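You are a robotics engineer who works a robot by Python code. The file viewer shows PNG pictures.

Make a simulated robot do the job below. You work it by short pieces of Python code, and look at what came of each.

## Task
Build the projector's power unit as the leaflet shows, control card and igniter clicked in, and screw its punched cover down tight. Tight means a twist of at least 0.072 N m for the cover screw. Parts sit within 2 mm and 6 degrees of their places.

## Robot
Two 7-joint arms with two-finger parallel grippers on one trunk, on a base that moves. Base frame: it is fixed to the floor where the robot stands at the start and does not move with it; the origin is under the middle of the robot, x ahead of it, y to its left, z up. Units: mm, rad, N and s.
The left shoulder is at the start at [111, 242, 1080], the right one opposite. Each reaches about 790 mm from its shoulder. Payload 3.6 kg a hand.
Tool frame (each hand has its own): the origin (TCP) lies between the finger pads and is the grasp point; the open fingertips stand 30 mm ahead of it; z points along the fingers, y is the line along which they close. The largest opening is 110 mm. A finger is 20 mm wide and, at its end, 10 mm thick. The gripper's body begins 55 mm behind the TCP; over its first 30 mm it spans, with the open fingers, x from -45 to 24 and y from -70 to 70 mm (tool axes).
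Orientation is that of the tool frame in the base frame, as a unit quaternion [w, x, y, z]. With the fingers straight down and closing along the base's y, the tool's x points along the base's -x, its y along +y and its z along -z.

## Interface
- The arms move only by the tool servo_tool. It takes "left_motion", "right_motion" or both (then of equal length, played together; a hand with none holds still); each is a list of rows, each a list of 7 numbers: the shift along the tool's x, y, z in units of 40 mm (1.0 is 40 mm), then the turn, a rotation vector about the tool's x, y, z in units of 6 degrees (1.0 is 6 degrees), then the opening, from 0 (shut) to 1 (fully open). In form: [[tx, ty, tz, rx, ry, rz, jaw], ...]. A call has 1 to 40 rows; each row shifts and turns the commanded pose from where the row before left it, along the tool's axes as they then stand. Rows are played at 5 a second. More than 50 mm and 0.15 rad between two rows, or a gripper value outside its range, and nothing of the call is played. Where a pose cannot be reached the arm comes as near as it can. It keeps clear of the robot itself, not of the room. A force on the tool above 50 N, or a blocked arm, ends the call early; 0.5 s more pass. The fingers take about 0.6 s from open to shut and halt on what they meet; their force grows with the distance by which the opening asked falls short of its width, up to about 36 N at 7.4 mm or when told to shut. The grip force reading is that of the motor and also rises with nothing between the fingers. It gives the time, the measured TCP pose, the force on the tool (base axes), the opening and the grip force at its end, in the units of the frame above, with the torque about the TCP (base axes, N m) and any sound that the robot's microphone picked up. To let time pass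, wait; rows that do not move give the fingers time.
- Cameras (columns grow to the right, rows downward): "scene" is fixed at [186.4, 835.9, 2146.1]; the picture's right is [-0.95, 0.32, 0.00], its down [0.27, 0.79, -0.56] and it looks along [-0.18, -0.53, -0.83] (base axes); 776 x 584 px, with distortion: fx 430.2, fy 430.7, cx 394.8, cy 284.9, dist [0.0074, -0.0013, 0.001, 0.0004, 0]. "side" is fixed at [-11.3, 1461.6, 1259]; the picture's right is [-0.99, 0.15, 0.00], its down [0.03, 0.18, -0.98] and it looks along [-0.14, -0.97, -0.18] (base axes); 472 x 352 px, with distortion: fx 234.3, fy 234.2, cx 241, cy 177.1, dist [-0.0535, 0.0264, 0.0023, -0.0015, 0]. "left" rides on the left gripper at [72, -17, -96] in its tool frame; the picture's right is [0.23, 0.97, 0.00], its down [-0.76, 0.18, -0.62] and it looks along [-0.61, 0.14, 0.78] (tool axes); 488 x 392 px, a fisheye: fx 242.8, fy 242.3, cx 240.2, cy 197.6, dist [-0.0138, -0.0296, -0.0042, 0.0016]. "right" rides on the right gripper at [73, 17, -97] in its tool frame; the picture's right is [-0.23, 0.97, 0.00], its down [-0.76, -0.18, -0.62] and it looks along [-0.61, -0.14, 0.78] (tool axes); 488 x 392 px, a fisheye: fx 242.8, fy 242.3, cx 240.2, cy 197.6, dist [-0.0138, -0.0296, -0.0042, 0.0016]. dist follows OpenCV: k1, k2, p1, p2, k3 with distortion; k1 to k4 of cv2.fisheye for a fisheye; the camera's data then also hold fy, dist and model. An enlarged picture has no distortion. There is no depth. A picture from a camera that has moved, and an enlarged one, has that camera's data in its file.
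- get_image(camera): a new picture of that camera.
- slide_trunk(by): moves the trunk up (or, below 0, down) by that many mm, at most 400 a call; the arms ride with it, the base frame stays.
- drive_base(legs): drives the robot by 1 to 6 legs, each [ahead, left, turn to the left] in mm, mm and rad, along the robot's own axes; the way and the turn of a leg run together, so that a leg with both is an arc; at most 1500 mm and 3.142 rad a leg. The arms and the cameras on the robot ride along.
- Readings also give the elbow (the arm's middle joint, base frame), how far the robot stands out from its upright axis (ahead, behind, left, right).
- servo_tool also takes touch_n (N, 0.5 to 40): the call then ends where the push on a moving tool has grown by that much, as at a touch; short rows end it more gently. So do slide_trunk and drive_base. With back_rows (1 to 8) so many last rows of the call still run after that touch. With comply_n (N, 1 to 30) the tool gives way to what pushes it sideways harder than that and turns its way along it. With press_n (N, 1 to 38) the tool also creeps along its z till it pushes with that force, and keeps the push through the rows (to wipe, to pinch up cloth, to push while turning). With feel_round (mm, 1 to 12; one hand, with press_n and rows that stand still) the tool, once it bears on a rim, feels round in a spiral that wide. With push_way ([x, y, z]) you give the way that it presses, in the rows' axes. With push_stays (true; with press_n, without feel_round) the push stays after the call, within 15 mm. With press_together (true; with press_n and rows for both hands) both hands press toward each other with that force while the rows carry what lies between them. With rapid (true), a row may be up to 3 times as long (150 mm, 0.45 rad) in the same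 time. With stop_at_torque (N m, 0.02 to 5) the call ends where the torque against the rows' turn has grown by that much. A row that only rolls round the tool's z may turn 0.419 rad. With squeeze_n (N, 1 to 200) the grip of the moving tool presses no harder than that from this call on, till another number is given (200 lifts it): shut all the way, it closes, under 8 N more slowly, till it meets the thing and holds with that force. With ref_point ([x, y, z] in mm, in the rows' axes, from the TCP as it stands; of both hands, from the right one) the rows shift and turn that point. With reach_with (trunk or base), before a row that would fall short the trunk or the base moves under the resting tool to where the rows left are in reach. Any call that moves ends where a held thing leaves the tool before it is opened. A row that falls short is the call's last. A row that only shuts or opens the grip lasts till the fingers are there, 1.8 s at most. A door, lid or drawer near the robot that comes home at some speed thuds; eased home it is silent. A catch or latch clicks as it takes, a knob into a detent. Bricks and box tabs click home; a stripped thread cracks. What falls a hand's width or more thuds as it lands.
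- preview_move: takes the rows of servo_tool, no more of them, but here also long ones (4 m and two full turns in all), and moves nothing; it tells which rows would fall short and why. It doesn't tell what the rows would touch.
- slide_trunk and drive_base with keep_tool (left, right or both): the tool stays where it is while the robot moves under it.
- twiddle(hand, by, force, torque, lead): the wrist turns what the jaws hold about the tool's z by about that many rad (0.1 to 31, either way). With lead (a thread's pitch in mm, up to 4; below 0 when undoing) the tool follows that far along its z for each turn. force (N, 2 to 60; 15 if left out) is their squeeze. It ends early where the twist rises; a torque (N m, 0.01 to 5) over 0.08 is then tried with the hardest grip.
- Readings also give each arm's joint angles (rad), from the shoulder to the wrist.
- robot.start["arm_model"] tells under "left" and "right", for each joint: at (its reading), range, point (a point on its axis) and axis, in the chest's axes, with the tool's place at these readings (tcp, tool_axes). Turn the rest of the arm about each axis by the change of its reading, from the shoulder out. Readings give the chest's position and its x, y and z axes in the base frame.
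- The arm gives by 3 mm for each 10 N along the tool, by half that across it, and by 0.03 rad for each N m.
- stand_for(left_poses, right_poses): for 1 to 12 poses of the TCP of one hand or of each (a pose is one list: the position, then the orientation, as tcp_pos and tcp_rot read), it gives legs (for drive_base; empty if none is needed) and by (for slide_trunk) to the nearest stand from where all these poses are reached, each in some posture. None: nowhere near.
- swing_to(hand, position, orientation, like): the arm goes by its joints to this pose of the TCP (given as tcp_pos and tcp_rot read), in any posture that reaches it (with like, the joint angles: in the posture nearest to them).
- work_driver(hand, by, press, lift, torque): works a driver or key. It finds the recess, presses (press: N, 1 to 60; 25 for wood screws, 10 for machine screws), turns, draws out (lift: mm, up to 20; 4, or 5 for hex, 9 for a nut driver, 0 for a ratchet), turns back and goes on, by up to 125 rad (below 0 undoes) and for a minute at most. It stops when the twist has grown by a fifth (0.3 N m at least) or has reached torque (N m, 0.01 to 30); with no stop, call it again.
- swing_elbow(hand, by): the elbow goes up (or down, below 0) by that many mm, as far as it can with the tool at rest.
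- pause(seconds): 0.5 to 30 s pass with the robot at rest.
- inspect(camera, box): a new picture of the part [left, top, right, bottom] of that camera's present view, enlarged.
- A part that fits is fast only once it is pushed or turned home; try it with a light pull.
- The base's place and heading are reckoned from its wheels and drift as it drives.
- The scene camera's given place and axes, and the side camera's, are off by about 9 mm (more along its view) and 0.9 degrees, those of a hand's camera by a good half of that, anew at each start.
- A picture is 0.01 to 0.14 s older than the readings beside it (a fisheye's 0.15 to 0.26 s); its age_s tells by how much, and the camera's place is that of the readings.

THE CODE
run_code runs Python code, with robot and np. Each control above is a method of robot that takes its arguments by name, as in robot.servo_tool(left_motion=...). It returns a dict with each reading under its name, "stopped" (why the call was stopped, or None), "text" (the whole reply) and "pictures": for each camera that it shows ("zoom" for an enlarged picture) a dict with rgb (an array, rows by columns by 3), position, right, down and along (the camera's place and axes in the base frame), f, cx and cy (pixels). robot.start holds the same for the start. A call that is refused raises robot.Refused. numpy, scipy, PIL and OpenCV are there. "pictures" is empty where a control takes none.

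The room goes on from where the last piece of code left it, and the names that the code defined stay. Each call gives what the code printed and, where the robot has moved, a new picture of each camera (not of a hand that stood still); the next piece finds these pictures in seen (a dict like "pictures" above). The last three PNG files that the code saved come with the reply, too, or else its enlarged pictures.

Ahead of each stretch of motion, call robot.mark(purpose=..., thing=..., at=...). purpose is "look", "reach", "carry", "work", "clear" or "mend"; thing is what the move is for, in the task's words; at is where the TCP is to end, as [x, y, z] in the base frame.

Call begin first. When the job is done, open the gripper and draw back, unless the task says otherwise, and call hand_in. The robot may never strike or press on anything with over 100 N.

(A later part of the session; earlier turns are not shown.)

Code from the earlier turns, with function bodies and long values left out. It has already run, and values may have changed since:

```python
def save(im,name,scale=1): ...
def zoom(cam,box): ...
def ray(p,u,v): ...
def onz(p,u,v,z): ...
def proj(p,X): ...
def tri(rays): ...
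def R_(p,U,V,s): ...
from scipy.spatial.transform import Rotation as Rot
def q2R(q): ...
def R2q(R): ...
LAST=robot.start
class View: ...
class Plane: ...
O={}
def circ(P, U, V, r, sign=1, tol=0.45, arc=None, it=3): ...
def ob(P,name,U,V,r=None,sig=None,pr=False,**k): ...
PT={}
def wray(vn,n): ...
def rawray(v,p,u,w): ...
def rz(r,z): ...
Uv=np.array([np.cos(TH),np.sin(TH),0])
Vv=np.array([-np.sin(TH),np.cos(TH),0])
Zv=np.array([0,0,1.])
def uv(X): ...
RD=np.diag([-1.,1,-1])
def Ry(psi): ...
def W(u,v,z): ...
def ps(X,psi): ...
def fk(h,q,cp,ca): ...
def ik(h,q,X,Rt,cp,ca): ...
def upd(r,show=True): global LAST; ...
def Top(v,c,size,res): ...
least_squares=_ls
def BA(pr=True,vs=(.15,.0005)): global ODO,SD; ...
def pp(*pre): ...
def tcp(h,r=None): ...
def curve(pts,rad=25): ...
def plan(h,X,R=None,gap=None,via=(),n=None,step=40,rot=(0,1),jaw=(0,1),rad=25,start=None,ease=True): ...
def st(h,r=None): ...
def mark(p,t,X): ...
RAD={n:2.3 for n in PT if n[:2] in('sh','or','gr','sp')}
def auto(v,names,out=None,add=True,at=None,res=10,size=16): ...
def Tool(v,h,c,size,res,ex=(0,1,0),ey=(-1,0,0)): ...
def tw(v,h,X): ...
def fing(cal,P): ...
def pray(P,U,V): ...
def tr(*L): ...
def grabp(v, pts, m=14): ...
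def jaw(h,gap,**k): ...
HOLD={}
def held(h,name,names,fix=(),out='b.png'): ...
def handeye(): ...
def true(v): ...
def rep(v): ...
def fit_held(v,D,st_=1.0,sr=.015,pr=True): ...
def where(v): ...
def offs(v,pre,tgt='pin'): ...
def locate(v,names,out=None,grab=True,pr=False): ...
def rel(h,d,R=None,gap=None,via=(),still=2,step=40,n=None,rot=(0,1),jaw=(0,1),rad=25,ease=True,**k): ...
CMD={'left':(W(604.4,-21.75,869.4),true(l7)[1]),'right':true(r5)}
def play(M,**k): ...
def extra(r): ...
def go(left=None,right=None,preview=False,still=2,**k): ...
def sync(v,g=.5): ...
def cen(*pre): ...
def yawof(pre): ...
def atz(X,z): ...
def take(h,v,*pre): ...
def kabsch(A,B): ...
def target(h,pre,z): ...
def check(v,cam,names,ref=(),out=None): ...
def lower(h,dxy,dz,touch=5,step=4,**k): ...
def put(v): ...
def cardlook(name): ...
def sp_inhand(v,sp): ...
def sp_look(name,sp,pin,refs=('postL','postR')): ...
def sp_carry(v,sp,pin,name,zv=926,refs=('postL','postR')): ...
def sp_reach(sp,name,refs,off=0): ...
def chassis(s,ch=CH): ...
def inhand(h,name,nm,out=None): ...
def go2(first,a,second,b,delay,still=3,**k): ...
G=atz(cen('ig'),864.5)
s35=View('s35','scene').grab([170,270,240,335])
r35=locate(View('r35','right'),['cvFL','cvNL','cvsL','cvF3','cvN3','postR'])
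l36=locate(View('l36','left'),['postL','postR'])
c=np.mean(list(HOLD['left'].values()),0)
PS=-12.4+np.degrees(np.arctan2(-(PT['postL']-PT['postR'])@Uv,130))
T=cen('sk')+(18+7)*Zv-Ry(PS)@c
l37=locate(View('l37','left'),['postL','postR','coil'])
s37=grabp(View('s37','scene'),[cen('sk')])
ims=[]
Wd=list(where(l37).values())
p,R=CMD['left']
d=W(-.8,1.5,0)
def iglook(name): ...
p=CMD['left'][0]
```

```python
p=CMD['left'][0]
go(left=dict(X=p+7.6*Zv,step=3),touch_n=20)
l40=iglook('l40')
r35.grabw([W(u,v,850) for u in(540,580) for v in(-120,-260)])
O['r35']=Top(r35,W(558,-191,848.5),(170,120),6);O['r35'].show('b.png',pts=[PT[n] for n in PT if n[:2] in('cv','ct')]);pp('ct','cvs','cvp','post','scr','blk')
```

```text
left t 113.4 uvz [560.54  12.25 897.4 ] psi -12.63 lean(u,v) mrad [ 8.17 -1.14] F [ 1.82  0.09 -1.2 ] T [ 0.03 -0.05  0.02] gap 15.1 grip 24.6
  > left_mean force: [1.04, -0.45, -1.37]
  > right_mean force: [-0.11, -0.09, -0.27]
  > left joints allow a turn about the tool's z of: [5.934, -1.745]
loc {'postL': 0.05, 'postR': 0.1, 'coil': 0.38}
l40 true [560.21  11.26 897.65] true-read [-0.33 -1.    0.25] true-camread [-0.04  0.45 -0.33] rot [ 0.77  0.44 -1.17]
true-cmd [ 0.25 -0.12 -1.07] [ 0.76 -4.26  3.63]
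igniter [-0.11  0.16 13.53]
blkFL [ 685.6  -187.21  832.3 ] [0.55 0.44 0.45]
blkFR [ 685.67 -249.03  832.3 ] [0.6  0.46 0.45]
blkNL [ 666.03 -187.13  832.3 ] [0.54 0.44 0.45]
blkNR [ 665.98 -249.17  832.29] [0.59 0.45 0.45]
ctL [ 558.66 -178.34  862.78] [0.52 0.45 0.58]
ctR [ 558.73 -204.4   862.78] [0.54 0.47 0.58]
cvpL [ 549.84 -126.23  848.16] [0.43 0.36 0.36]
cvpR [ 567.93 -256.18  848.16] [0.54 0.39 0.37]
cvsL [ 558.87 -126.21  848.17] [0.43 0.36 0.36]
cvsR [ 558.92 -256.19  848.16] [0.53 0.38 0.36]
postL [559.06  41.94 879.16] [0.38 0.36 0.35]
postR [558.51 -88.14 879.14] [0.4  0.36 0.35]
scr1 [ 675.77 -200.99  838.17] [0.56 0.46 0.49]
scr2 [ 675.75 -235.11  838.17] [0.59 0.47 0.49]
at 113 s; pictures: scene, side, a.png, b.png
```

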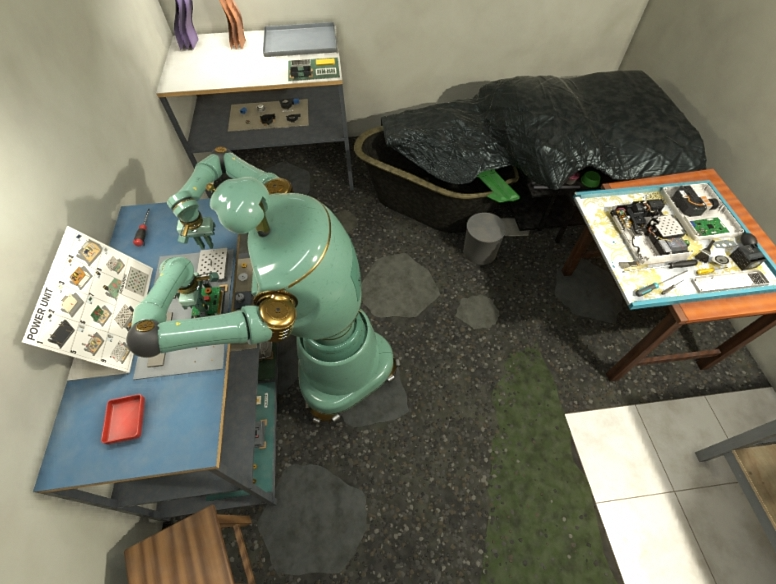

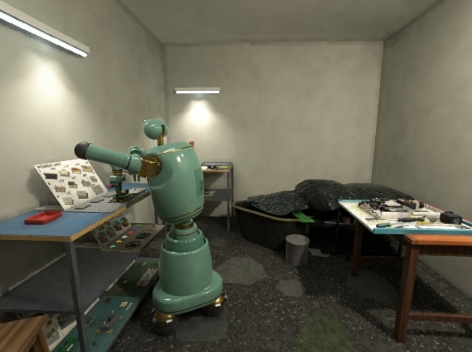

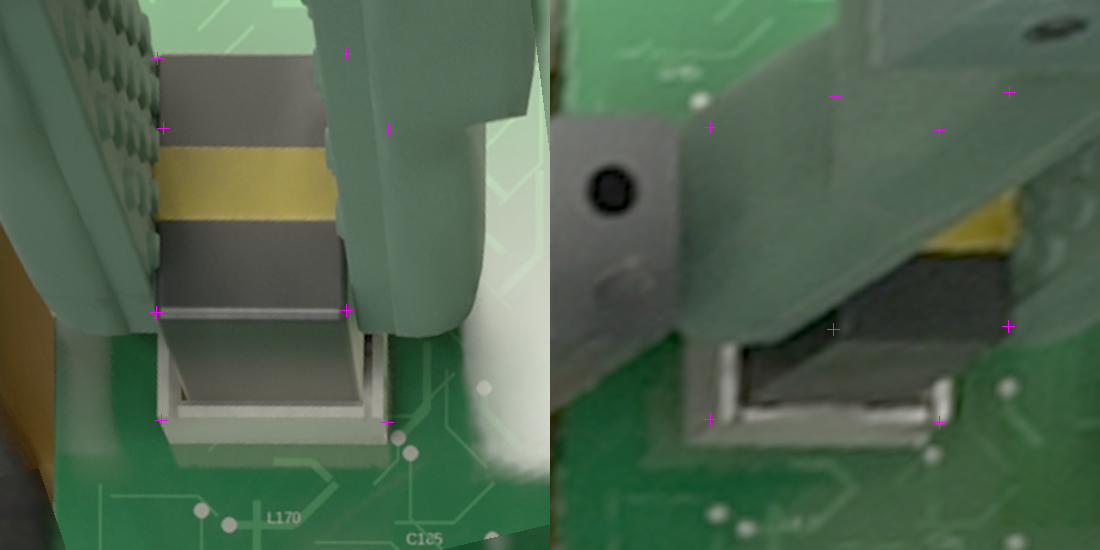

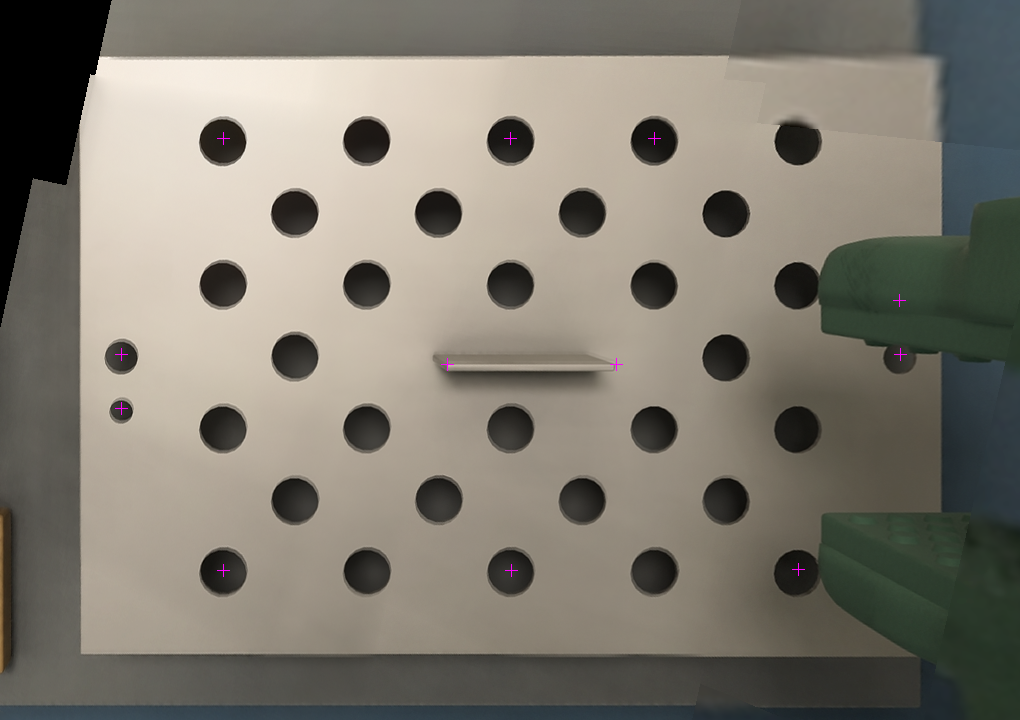

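```python
p=CMD['left'][0]
go(left=dict(X=p-2.6*Zv,step=3),still=0)
p=CMD['left'][0];Wl=W(640,250,932);G=atz(.5*(PT['cvsL']+PT['cvsR']),882)
mark('clear','igniter',Wl)
jaw('left',22)
mark('reach','punched cover',G)
go2('left',dict(X=Wl,R=-60,gap=40,via=[atz(p,932)],rad=18,step=36,jaw=(.4,1),rot=(.25,1)),'right',dict(X=G,R=-102.4,via=[atz(G,915)],rad=20,step=22),5)
r41=locate(View('r41','right'),['cvFL','cvNL','cvsL','cvpL','cvF3','cvN3','cvF4','postR'],'b.png');sync(r41);print(uv(true(r41)[0]-G))
s41=View('s41','scene').grab([170,270,240,335]);chassis(s41)
l41=locate(View('l41','left'),['postL','postR']);grabp(l41,[PT[n] for n in PT if n[:3]=='pin']);ims=[]
for v in(s41,l41):
    O[v.name]=Top(v,W(558,-22,872),(180,110),6);ims.append(O[v.name].show(None,pts=[PT[n] for n in PT if n[:3] in('pin','pos')]))
save(np.vstack(ims),'a.png')
```

```text
left t 113.9 uvz [560.73  10.96 896.8 ] psi -12.52 lean(u,v) mrad [ 6.18 -1.35] F [1.78 0.29 0.4 ] T [ 0.02 -0.01  0.03] gap 15.1 grip 25.3
  > left joints allow a turn about the tool's z of: [5.76, -1.745]
left t 114.6 uvz [560.21  11.46 895.7 ] psi -12.52 lean(u,v) mrad [ 6.18 -1.35] F [-0.13  0.59 -0.1 ] T [-0.    0.01 -0.03] gap 21.9 grip 0.2
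  > left_mean force: [0.53, -0.33, 0.16]
  > right_mean force: [-0.2, -0.33, -0.3]
  > left joints allow a turn about the tool's z of: [5.76, -1.745]
left t 117.7 uvz [638.64 250.79 929.6 ] psi -59.59 lean(u,v) mrad [ 3.82 -1.2 ] F [-0.99 -0.63 -0.6 ] T [ 0.    0.   -0.03] gap 39.0 grip 0.0
right t 117.7 uvz [ 558.87 -190.64  882.7 ] psi -102.34 lean(u,v) mrad [ 0.31 -2.81] F [-0.27 -0.16 -0.8 ] T [ 0.02 -0.01  0.01] gap 19.5 grip 0.0
  > left_mean force: [0.0, 0.08, -0.21]
  > right_mean force: [0.09, -0.26, -0.18]
  > left joints allow a turn about the tool's z of: [4.363, -2.618]
  > right joints allow a turn about the tool's z of: [4.189, -2.443]
loc {'cvFL': 0.04, 'cvNL': 0.07, 'cvsL': 0.04, 'cvpL': 0.01, 'cvF3': 0.03, 'cvN3': 0.04, 'cvF4': 0.02}
r41 true [ 559.25 -190.62  882.42] true-read [ 0.38  0.02 -0.28] true-camread [-1.    0.5   0.32] rot [ 1.19  0.32 -1.59]
true-cmd [0.36 0.58 0.42] [-1.62  0.02 -0.55]
[0.36 0.58 0.42]
s41 postL d(u,v) -0.32 0.07 r 2.34 e 0.50 c 0.94 
s41 postR d(u,v) -0.06 -0.04 r 2.29 e 0.75 c 0.93 
chassis moved [-0.22 -0.03  0.  ] 2.0023611550057856
locate: too few l41 postL d(u,v) 0.74 -1.97 r 2.24 e 0.85 c 0.93 
l41 postR d(u,v) 1.04 -2.59 r 2.23 e 0.99 c 0.90 BAD
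at 118 s; pictures: scene, right, left, side, b.png, a.png
```

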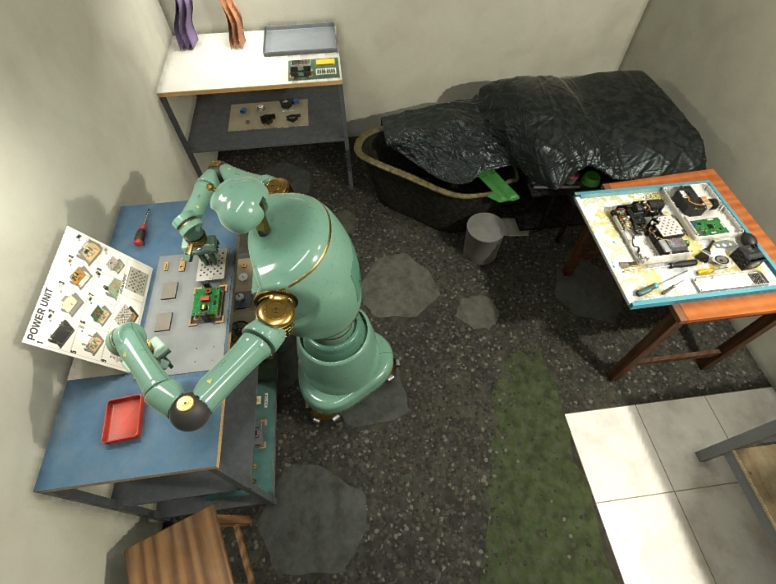

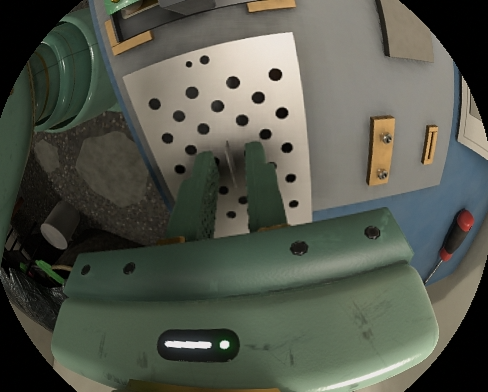

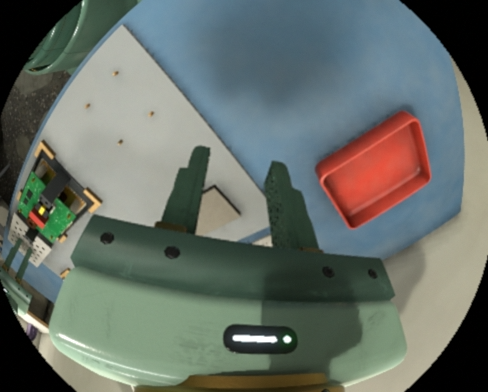

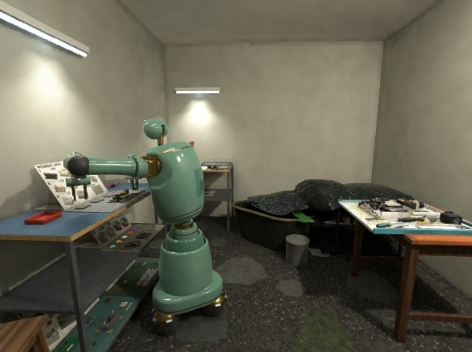

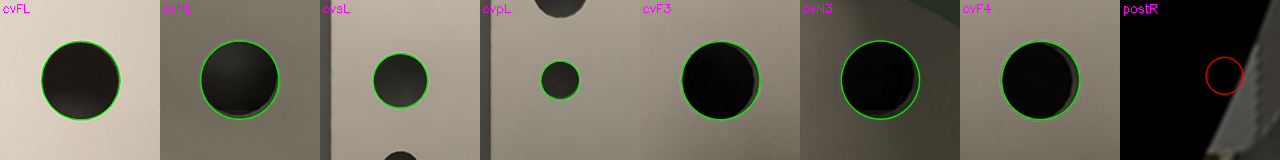

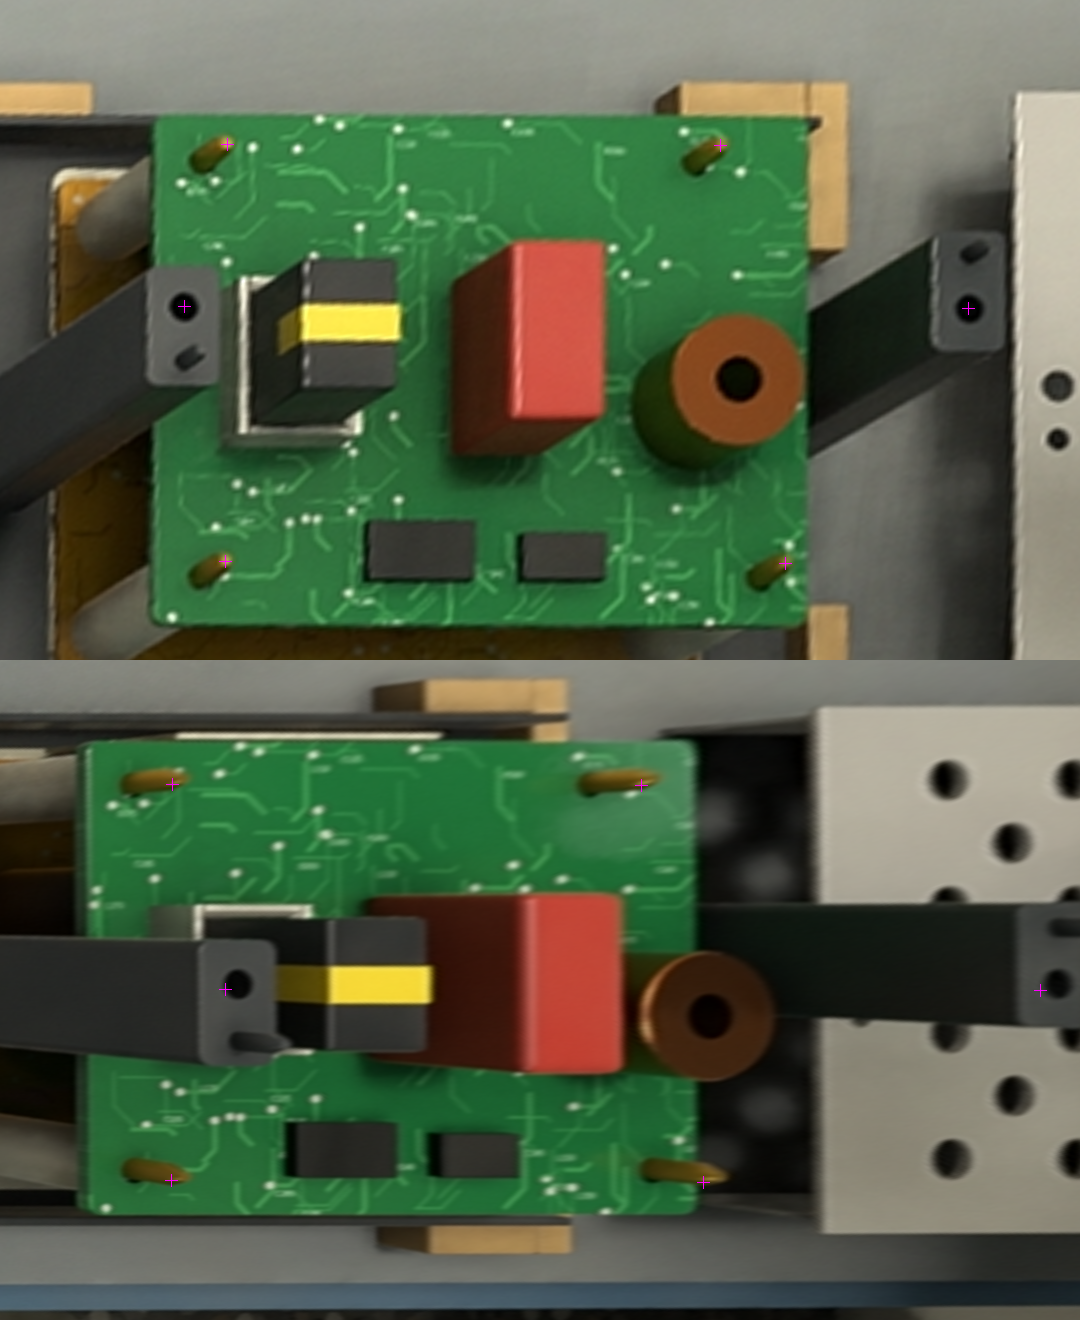

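```python
take('right',r41,'cv','ct')
jaw('right',0,squeeze_n=36)
nm=['cvFL','cvNL','cvsL','cvpL','cvF3','cvN3']
inhand('right','r42',nm)
def cov_t(z):
    a,b=PT['postL'],PT['postR'];c=atz((a+b)/2,z);ev=atz(a-b,0);ev/=np.linalg.norm(ev);eu=np.cross(ev,Zv)
    return {'cvsL':c+65*ev,'cvsR':c-65*ev,'cvpL':c+65*ev-9*eu,'cvpR':c-65*ev+9*eu,'cvFL':c+48*ev+36*eu,'cvNL':c+48*ev-36*eu,'cvNR':c-48*ev-36*eu,'cvF3':c+36*eu,'cvN3':c-36*eu,'cvF4':c+36*eu-24*ev}
Tg=cov_t(890);T,RT=kabsch([HOLD['right'][n] for n in Tg],list(Tg.values()));p=CMD['right'][0];print(uv(T),Rot.from_matrix(RT@RD.T).as_euler('ZYX',degrees=True))
mark('carry','punched cover',T-10*Zv)
go(right=dict(X=T,R=RT,via=[atz(p,944),atz(T,944)],rad=18,step=28,rot=(.2,.7)),still=3)
r43=inhand('right','r43',nm)
s43=View('s43','scene').grab([170,270,240,335]);Wd=where(r43);an=list(Tg)
l43=grabp(View('l43','left'),list(Wd.values()))
Ds=auto(s43,an,'b.png',add=False,at=[Wd[n] for n in an])
Dl=auto(l43,['cvsL','cvFL','cvNL'],add=False,at=[Wd[n] for n in['cvsL','cvFL','cvNL']])
for n in('cvsL','cvsR'): print(n,uv(Wd[n]-cov_t(880)[n]))
ims=[]
for v in(r43,s43,l43):
    O[v.name]=Top(v,PT['postL']-3*Uv-5*Vv,(40,40),12);ims.append(O[v.name].show(None,pts=[PT['postL'],Wd['cvsL'],Wd['cvpL']],gamma=.6))
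save(np.hstack(ims),'a.png')
```

```text
right t 118.3 uvz [ 560.63 -190.25  882.5 ] psi -102.34 lean(u,v) mrad [-1.25 -1.56] F [0.84 0.39 0.4 ] T [-0.03  0.03 -0.04] gap 0.6 grip 35.7
  > left_mean force: [-0.29, -0.2, 0.25]
  > right_mean force: [0.22, -0.04, 0.26]
  > right joints allow a turn about the tool's z of: [4.189, -2.443]
r42 cvFL d(u,v) 0.23 0.04 r 3.90 e 0.15 c 0.99 
r42 cvNL d(u,v) 0.49 0.09 r 3.91 e 0.15 c 0.97 
r42 cvsL d(u,v) 0.32 -0.02 r 2.72 e 0.10 c 0.98 
r42 cvpL d(u,v) 0.38 -0.01 r 1.93 e 0.08 c 0.98 
r42 cvF3 d(u,v) 0.32 0.12 r 3.92 e 0.14 c 0.98 
r42 cvN3 d(u,v) 0.51 0.18 r 3.91 e 0.19 c 0.93 
slip [-0.01  0.29  0.33] [-3.46 -1.69 -0.77] res 0.035515466905042814
[558.73 -22.58 924.59] [-102.65    0.     -0.21]
right t 121.6 uvz [557.73 -22.46 925.2 ] psi -102.50 lean(u,v) mrad [-7.18  0.65] F [ 0.11  0.43 -1.4 ] T [0.02 0.02 0.  ] gap 0.6 grip 35.5
  > left_mean force: [0.22, 0.08, -0.04]
  > right_mean force: [0.36, 0.12, -1.65]
  > right joints allow a turn about the tool's z of: [4.014, -2.618]
r43 cvFL d(u,v) -0.23 0.03 r 3.91 e 0.15 c 0.98 
r43 cvNL d(u,v) -0.22 -0.02 r 3.93 e 0.16 c 0.98 
r43 cvsL d(u,v) -0.22 -0.04 r 2.73 e 0.10 c 0.96 
r43 cvpL d(u,v) -0.19 -0.04 r 1.94 e 0.08 c 0.97 
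r43 cvF3 d(u,v) -0.16 0.03 r 3.92 e 0.15 c 0.97 
r43 cvN3 d(u,v) -0.16 -0.03 r 3.93 e 0.15 c 0.97 
slip [-0.02 -0.17  0.04] [ 0.43 -0.21 -0.79] res 0.025856980348814673
s43 cvsL d(u,v) -0.89 1.10 r 2.66 e 0.68 c 0.95 
s43 cvsR d(u,v) 4.02 3.30 r 2.69 e 2.33 c 0.11 BAD
s43 cvpL d(u,v) -0.87 1.12 r 1.80 e 0.67 c 0.93 
s43 cvpR d(u,v) -4.66 4.06 r 1.89 e 1.05 c 0.37 BAD
s43 cvFL d(u,v) -0.94 1.21 r 3.87 e 0.58 c 0.91 
s43 cvNL d(u,v) -0.90 1.11 r 3.78 e 0.56 c 0.96 
s43 cvNR d(u,v) -1.23 1.73 r 4.49 e 1.23 c 0.26 BAD
s43 cvF3 d(u,v) -1.06 1.20 r 3.87 e 0.50 c 0.78 
s43 cvN3 d(u,v) -1.10 1.14 r 3.77 e 0.67 c 0.96 
s43 cvF4 d(u,v) -1.16 1.42 r 3.89 e 1.24 c 0.34 BAD
l43 cvsL d(u,v) -0.85 -2.39 r 2.68 e 0.39 c 0.94 
l43 cvFL d(u,v) -0.43 -2.01 r 3.82 e 0.51 c 0.95 
l43 cvNL d(u,v) -1.33 -3.05 r 3.88 e 0.41 c 0.82 
cvsL [ 0.61 -1.25  9.58]
cvsR [ 0.87 -1.23  9.86]
at 122 s; pictures: scene, right, side, b.png, a.png
```

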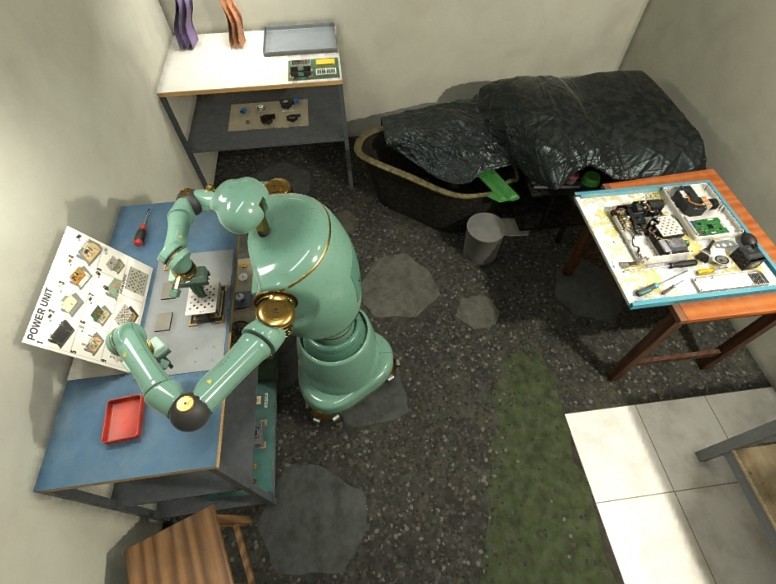

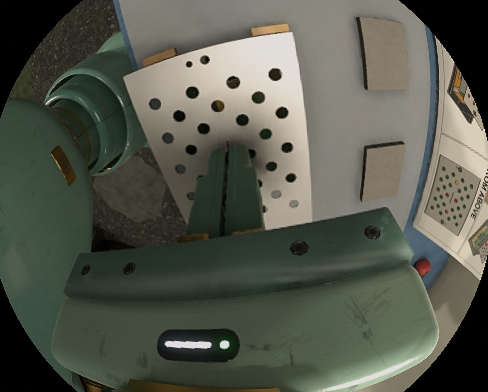

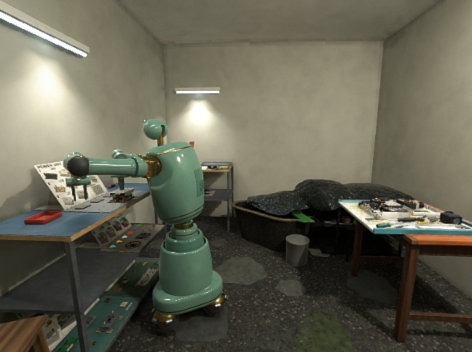

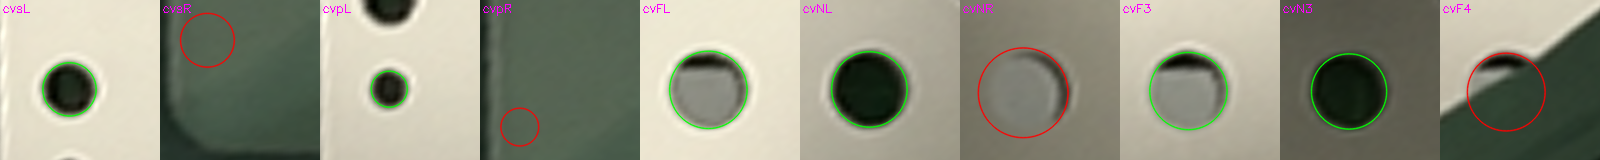

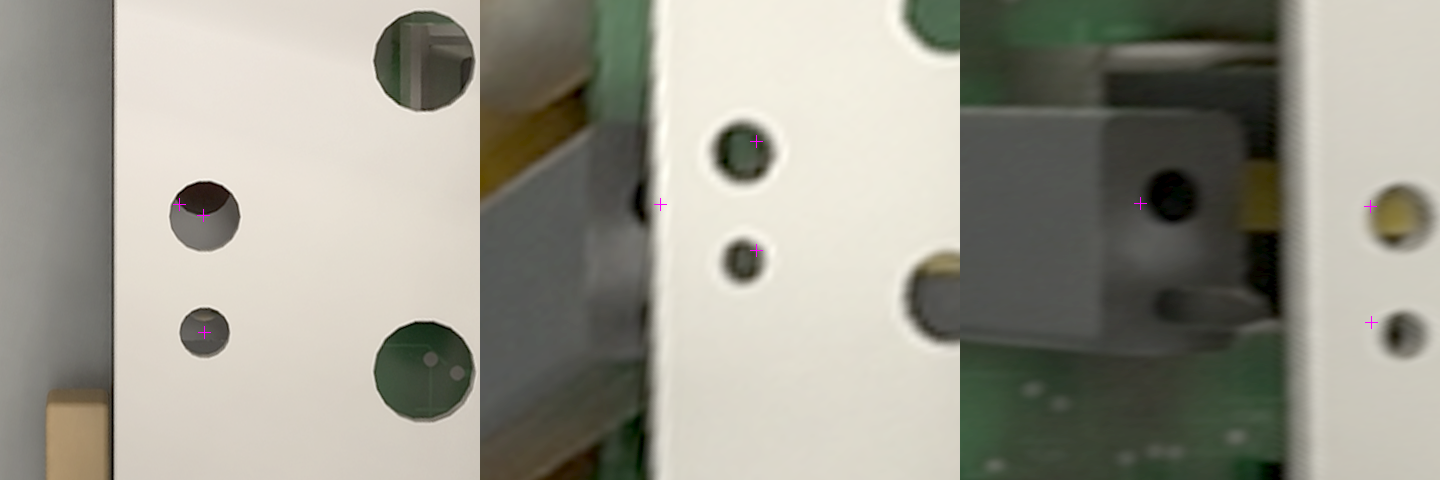

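```python
lower('right',W(.9,-.6,0),12.8,touch=6,step=2.5)
r44=inhand('right','r44',nm)
s44=View('s44','scene').grab([170,270,240,335]);Wd=where(r44)
l44=grabp(View('l44','left'),list(Wd.values()))
Tg=cov_t(880);auto(s44,an,add=False,at=[Tg[n] for n in an])
ims=[]
for v in(r44,s44,l44):
    O[v.name]=Top(v,PT['postL']-3*Uv-5*Vv,(40,40),12);ims.append(O[v.name].show(None,pts=[PT['postL']],gamma=.8))
save(np.hstack(ims),'a.png')
d44=View('d44','side').grab([95,170,150,210],step=55)
Plane(d44,W(560,-20,860),(200,120),5,ex=-Uv,ey=-Zv).show('b.png');
```

```text
right t 123.6 uvz [559.97 -22.38 914.8 ] psi -102.43 lean(u,v) mrad [-6.88 -2.17] F [-2.22 -0.59 -0.2 ] T [-0.07  0.07 -0.05] gap 0.6 grip 35.6
STOPPED stopped in row 7 (right hand): the force on the tool changed by as much as was asked; the commanded pose now lies on the row's line, as far along as the tool got
  > right joints allow a turn about the tool's z of: [4.014, -2.618]
  > stopped in row 7 (right hand): the force on the tool changed by as much as was asked; the commanded pose now lies on the row's line, as far along as the tool got
r44 cvFL d(u,v) 0.06 -0.07 r 3.92 e 0.14 c 0.96 
r44 cvNL d(u,v) 0.06 0.07 r 3.93 e 0.14 c 0.97 
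r44 cvsL d(u,v) 0.08 -0.02 r 2.74 e 0.10 c 0.97 
r44 cvpL d(u,v) 0.08 -0.01 r 1.96 e 0.16 c 0.87 
r44 cvF3 d(u,v) 0.02 -0.06 r 3.92 e 0.14 c 0.98 
r44 cvN3 d(u,v) 0.01 0.01 r 3.94 e 0.18 c 0.93 
slip [-0.01  0.01 -0.02] [-0.2  -0.49  1.17] res 0.032750933505777624
s44 cvsL d(u,v) 0.66 0.19 r 2.67 e 0.83 c 0.94 
s44 cvsR d(u,v) 1.10 -2.18 r 2.84 e 2.09 c 0.03 BAD
s44 cvpL d(u,v) 0.76 -0.23 r 2.02 e 0.71 c 0.87 
s44 cvpR d(u,v) 4.69 4.14 r 1.93 e 1.17 c 0.34 BAD
s44 cvFL d(u,v) 0.55 0.26 r 3.86 e 0.49 c 0.91 
s44 cvNL d(u,v) 0.78 0.02 r 3.79 e 0.71 c 0.95 
s44 cvNR d(u,v) 0.75 -0.06 r 4.00 e 0.98 c 0.54 BAD
s44 cvF3 d(u,v) 0.57 0.21 r 3.90 e 0.40 c 0.83 
s44 cvN3 d(u,v) 0.76 -0.04 r 3.76 e 0.59 c 0.95 
s44 cvF4 d(u,v) 0.42 0.25 r 3.99 e 1.42 c 0.35 BAD
at 124 s; pictures: scene, right, side, a.png, b.png
```

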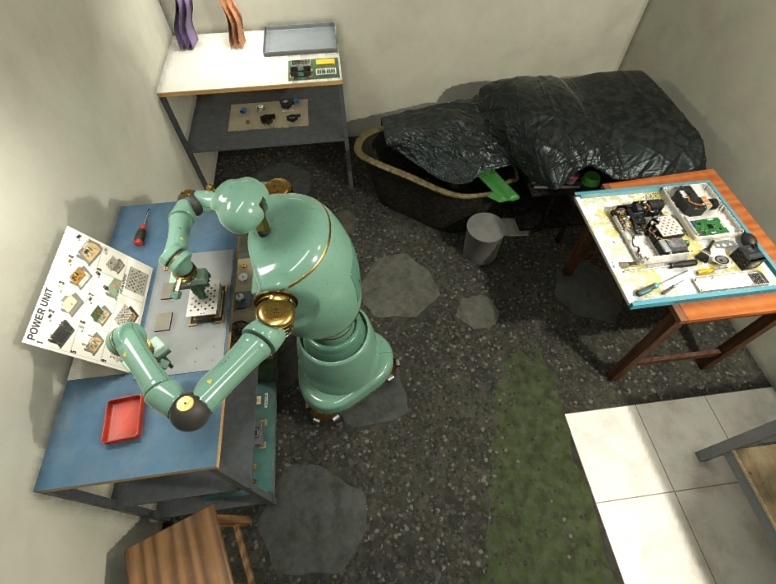

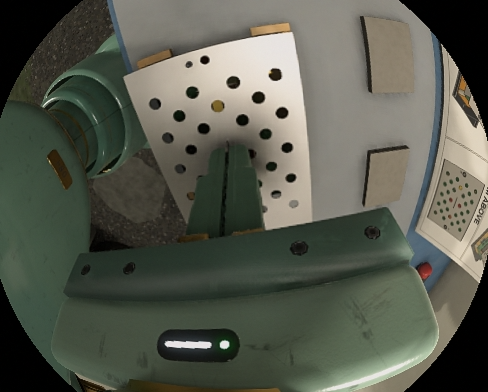

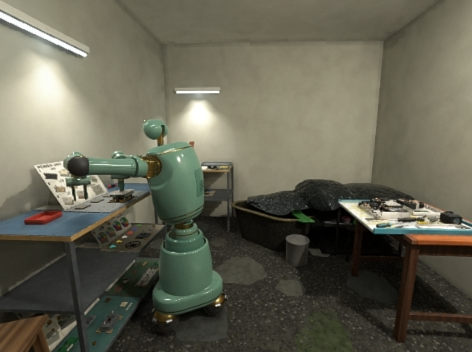

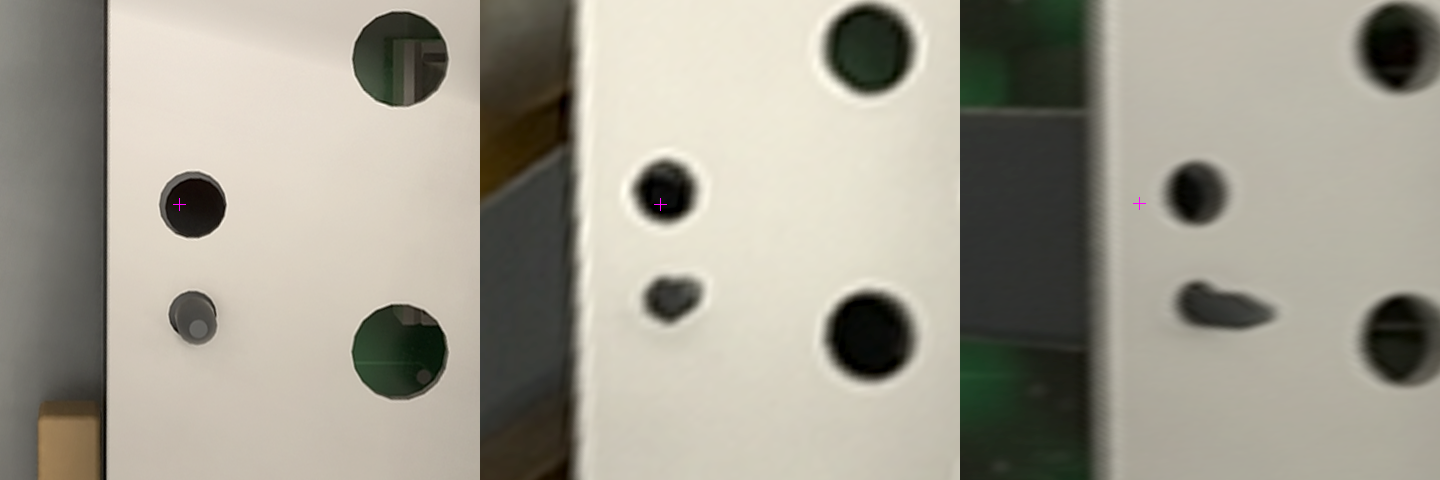

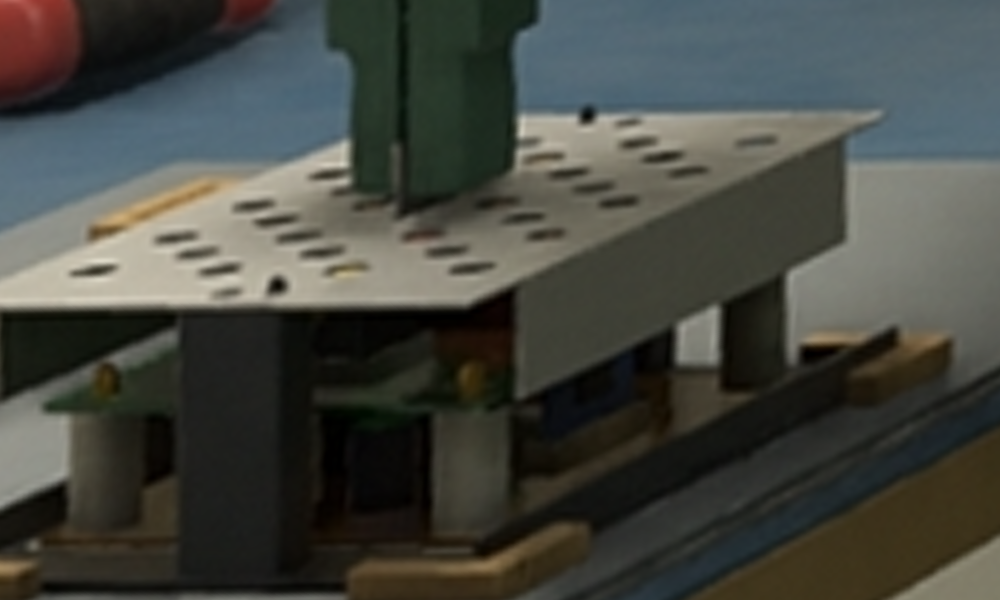

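```python
p=CMD['right'][0];PT['scr1']=W(675.8,-201.1,838.2);PT['scr2']=W(675.8,-235.1,838.2);G=atz(PT['scr1'],872)
mark('clear','punched cover',atz(p,938))
jaw('right',13)
mark('reach','cover screw',atz(G,864.5))
go(right=dict(X=G,R=-102.4,gap=20,via=[atz(p,942),atz(G,930)],rad=18,step=32,jaw=(.3,.7)),still=3)
s45=View('s45','scene').grab([170,270,240,335])
def cover_update(s):
    Tg=cov_t(880);D=auto(s,an,add=False,at=[Tg[n] for n in an]);o,R=s.pose();A=[Tg[n] for n in D];B=[rz((o,R@D[n]),880) for n in D];t,Rk=kabsch(A,B)
    for n in Tg: PT[n]=t+Rk@Tg[n]
    for n in('postL','postR'): PT[n]=t+Rk@PT[n]
    pp('cvs')
cover_update(s45);HOLD['right']={}
r45=View('r45','right').grabw([W(u,v,833) for u in(662,690) for v in(-185,-252)])
BK=['blkFL','blkFR','blkNL','blkNR']
O['r45']=Top(r45,W(676,-216,832.3),(80,50),13);O['r45'].show('a.png',pts=[PT[n] for n in BK+['scr1','scr2']],gamma=.7);rep(r45);print(O['r45'].px([PT[n] for n in BK]))
for n,p in zip(BK,[(193,745),(742,745),(193,922),(742,922)]): print(n,uv(O['r12'].at(*p,832.3)))
```

```text
right t 124.1 uvz [560.03 -21.75 914.3 ] psi -102.43 lean(u,v) mrad [-6.88 -2.17] F [ 0.95 -0.61  0.8 ] T [ 0.01 -0.01 -0.01] gap 13.4 grip 0.0
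  > left_mean force: [0.28, 0.02, -0.15]
  > right_mean force: [-0.47, 0.52, -0.29]
  > right joints allow a turn about the tool's z of: [4.014, -2.618]
right t 127.4 uvz [ 677.99 -199.67  872.3 ] psi -102.34 lean(u,v) mrad [-3.12  2.5 ] F [-1.   -0.12 -1.  ] T [ 0.02  0.04 -0.03] gap 19.4 grip 0.1
  > left_mean force: [-0.04, -0.1, 0.13]
  > right_mean force: [0.3, 0.35, -0.1]
  > right joints allow a turn about the tool's z of: [4.363, -2.094]
s45 cvsL d(u,v) 0.54 0.25 r 2.66 e 0.64 c 0.94 
s45 cvsR d(u,v) 0.65 0.08 r 2.59 e 0.87 c 0.94 
s45 cvpL d(u,v) 0.58 -0.00 r 1.97 e 0.70 c 0.85 
s45 cvpR d(u,v) 0.65 -0.07 r 1.94 e 0.84 c 0.80 
s45 cvFL d(u,v) 0.57 0.24 r 3.86 e 0.48 c 0.93 
s45 cvNL d(u,v) 0.56 0.23 r 3.82 e 0.59 c 0.96 
s45 cvNR d(u,v) 0.61 0.09 r 3.92 e 0.52 c 0.95 
s45 cvF3 d(u,v) 0.57 0.18 r 3.88 e 0.43 c 0.93 
s45 cvN3 d(u,v) 0.60 0.21 r 3.83 e 0.74 c 0.96 
s45 cvF4 d(u,v) 0.59 0.15 r 3.90 e 0.59 c 0.87 
cvsL [559.27  42.   880.  ] [0.43 0.36 0.36]
cvsR [559.04 -88.   880.  ] [0.53 0.38 0.36]
r45 true [ 677.07 -201.51  870.73] true-read [-0.92 -1.84 -1.57] true-camread [ 0.04 -0.71  0.06] rot [-0.93 -1.93 -3.65]
[[145.7  200.21]
 [949.39 199.25]
 [144.67 454.6 ]
 [951.14 455.27]]
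blkFL [ 686.07 -187.14  832.3 ]
blkFR [ 686.07 -249.15  832.3 ]
blkNL [ 666.08 -187.14  832.3 ]
blkNR [ 666.08 -249.15  832.3 ]
at 127 s; pictures: scene, right, side, a.png
```

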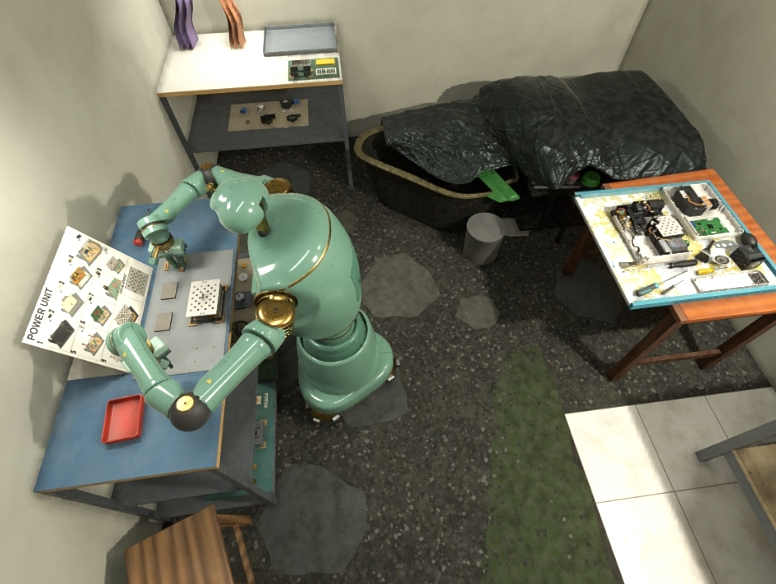

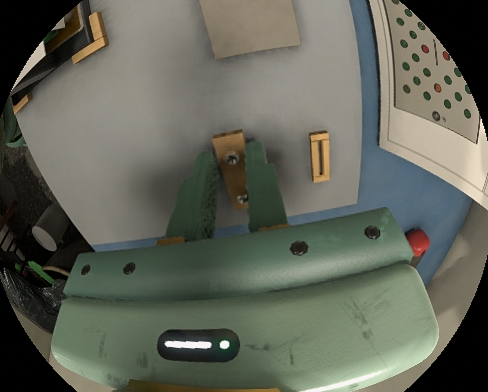

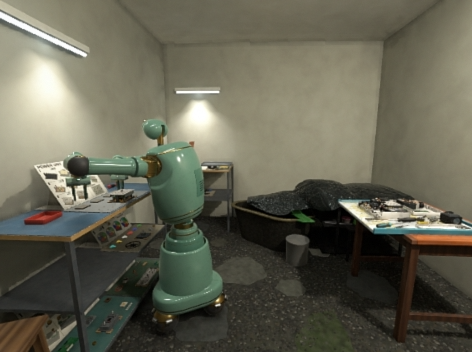

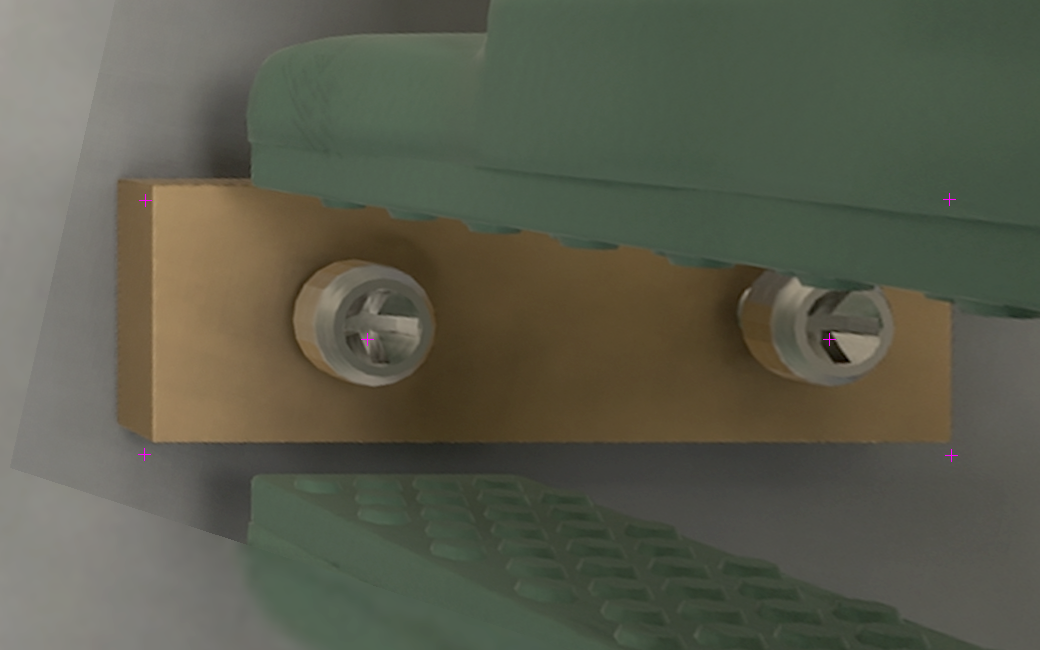

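```python
for n,p in zip(BK,[(193,745),(742,745),(193,922),(742,922)]): PT[n]=O['r12'].at(*p,832.3)
PT['scr1']=W(676.07,-201.15,838.2);PT['scr2']=W(676.07,-235.15,838.2)
def locman(P,L):
    v=P.v;X=np.array([PT[n] for n in L]);d=np.array([P.dirc(*L[n]) for n in L])
    def res(x):
        o,R=v.pose(None,x);return np.r_[np.cross(X-o,d@R.T).ravel()/.08,x[:3]/1.2,x[3:]/.003]
    f=least_squares(res,np.zeros(6),x_scale=[1,1,1,.003,.003,.003]);v.d=f.x;print('res',np.abs(f.fun[:-6]).max()*.08);rep(v)
locman(O['r45'],dict(blkFL=(153,183),blkNL=(153,441),blkNR=(951,441)));sync(r45,.9)
XO=6.0
G=atz(PT['scr1'],863.8)-XO*Vv
go(right=dict(X=G,R=-102.4,step=3.5),still=2,touch_n=4)
r46=View('r46','right').grabw([W(u,v,833) for u in(662,690) for v in(-185,-252)])
O['r46']=Top(r46,W(676,-216,832.3),(80,50),13);O['r46'].show('a.png',pts=[PT[n] for n in BK+['scr1','scr2']],gamma=.7);rep(r46);print(O['r46'].px([PT[n] for n in BK]))
```

```text
res 0.025891524109766806
r45 true [ 676.36 -200.36  871.93] true-read [-1.63 -0.69 -0.37] true-camread [-0.67  0.44  1.26] rot [-1.7  -1.08 -3.37]
true-cmd [ 0.56  0.74 -0.07] [ 0.81  2.03 -2.33]
right t 128.8 uvz [ 677.14 -207.43  864.1 ] psi -102.34 lean(u,v) mrad [-1.56  1.25] F [-0.38  0.33 -0.4 ] T [-0.01  0.03  0.03] gap 19.4 grip 0.1
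  > left_mean force: [-0.27, 0.26, 0.31]
  > right_mean force: [-0.09, -0.02, 0.25]
  > right joints allow a turn about the tool's z of: [4.363, -2.094]
r46 true [ 676.2  -208.97  863.27] true-read [-0.94 -1.54 -0.83] true-camread [-0.11 -0.39 -0.16] rot [ 2.27 -1.06 -4.49]
[[144.86 194.04]
 [950.95 194.04]
 [144.86 453.92]
 [950.95 453.92]]
at 129 s; pictures: scene, right, side, a.png
```

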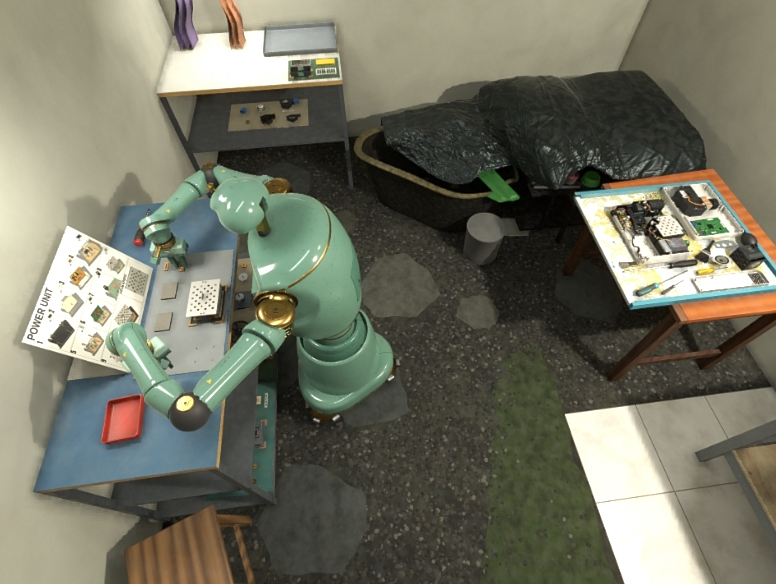

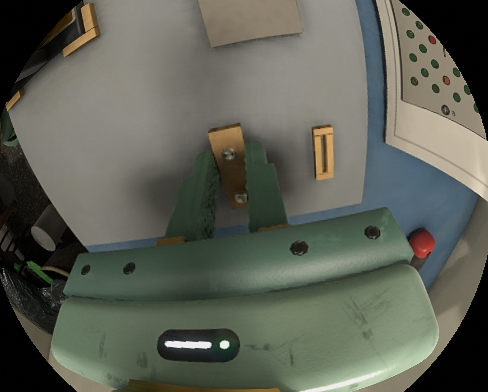

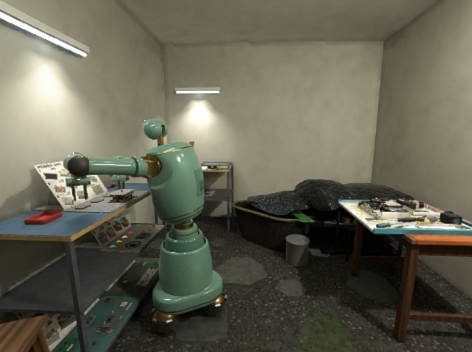

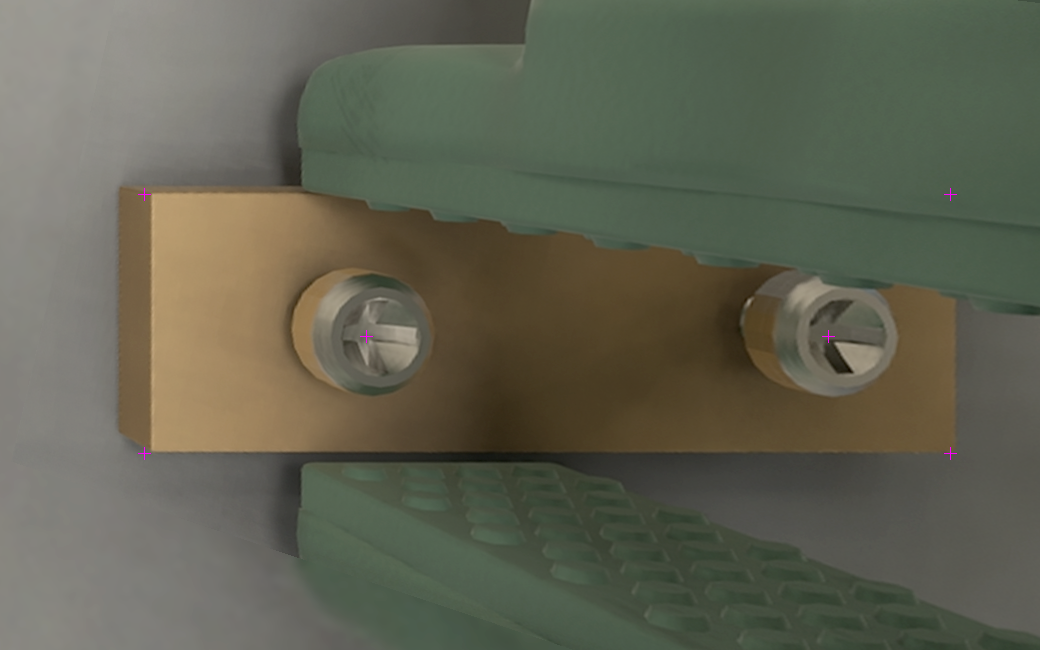

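```python
locman(O['r46'],dict(blkFL=(151,193),blkNL=(151,451),blkNR=(956,452)));sync(r46,.7)
take('right',r46,'scr1');print(HOLD['right']);HOLD['right']['scr1'][1]=0
p=CMD['right'][0];PS=28
T=atz(PT['cvsL'],880+13+5)-Ry(PS)@HOLD['right']['scr1']
a=dict(X=T,R=PS,via=[atz(p,948),atz(T,948)],rad=20,step=32,rot=(.12,.92))
go(right=a,preview=True)
jaw('right',0,squeeze_n=25);assert 6.5<LAST['right_finger_gap']<10
mark('carry','cover screw',T-8*Zv)
go(right=a,still=3)
def ringp(c,r): return [c+r*(np.cos(a)*Uv+np.sin(a)*Vv) for a in np.linspace(0,2*np.pi,40)]
def scrlook(name,side,g=.5,others=True):
    hole=PT['cvs'+side];refs={'L':['cvNL','cvN3','cvFL','cvF3','cvNR','cvsR'],'R':['cvNR','cvN3','cvF4','cvF3','cvFR','cvFL','cvNL']}[side]
    v=locate(View(name,'right'),refs);sync(v,g);Wd=list(where(v).values());grabp(v,[hole,hole+15*Zv]);ims=[]
    if Wd: print('head top - hole',uv(Wd[0]-hole))
    p,R=true(v);print('hole in tool',(hole-p)@R)
    vs=[v]+([grabp(View('s'+name,'scene'),[hole]),grabp(View('l'+name,'left'),[hole])] if others else [])
    for w in vs[:2]:
        O[w.name]=Top(w,hole,(40,40),12);ims.append(O[w.name].show(None,pts=[hole]+Wd+[x-13*Zv for x in Wd],gamma=.8))
    if others:
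        w=vs[2];O[w.name]=Plane(w,hole+8*Zv,(30,40),12,ex=-Uv,ey=-Zv);ims.append(O[w.name].show(None,pts=[hole]+Wd,gamma=.8))
    save(np.hstack(ims),'a.png');return v
PT['cvFR']=2*PT['cvF4']-PT['cvF3'];RAD['cvFR']=3.9
r47=scrlook('r47','L')
```

```text
res 0.04620804307958082
r46 true [ 676.11 -208.39  863.59] true-read [-1.03 -0.96 -0.51] true-camread [-0.2   0.19  0.15] rot [ 3.27 -0.9  -4.4 ]
true-cmd [ 0.04 -1.24 -0.21] [ 4.53  0.66 -3.36]
{'scr1': array([ 7.13, -0.05, 25.42])}
28 every row is in reach
right t 129.8 uvz [ 676.8 -207.3  864.4] psi -102.50 lean(u,v) mrad [4.07 1.86] F [-1.29 -0.18  1.2 ] T [0.01 0.02 0.04] gap 7.9 grip 26.4
  > left_mean force: [-0.2, -0.19, -0.2]
  > right_mean force: [-0.33, 0.01, 0.46]
  > right joints allow a turn about the tool's z of: [4.363, -2.094]
right t 136.1 uvz [563.93  46.68 923.  ] psi 28.49 lean(u,v) mrad [ 1.79 -3.58] F [-0.15 -0.24 -1.  ] T [ 0.   -0.01  0.01] gap 7.9 grip 26.3
  > left_mean force: [0.22, -0.14, -0.06]
  > right_mean force: [0.05, -0.15, -0.05]
  > right joints allow a turn about the tool's z of: [6.109, -0.349]
loc {'cvNL': 0.01, 'cvN3': 0.05, 'cvFL': 0.04, 'cvF3': 0.03, 'cvNR': 0.03, 'cvsR': 0.02}
r47 true [562.62  46.98 922.68] true-read [-1.31  0.3  -0.32] true-camread [0.05 0.75 0.29] rot [-0.95  1.68 -8.1 ]
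true-cmd [-2.08  0.36 -0.74] [-4.54 -0.08  0.45]
head top - hole [-2.08  0.24 17.28]
hole in tool [ 5.66 -1.47 42.7 ]
at 136 s; pictures: scene, right, side, a.png
```

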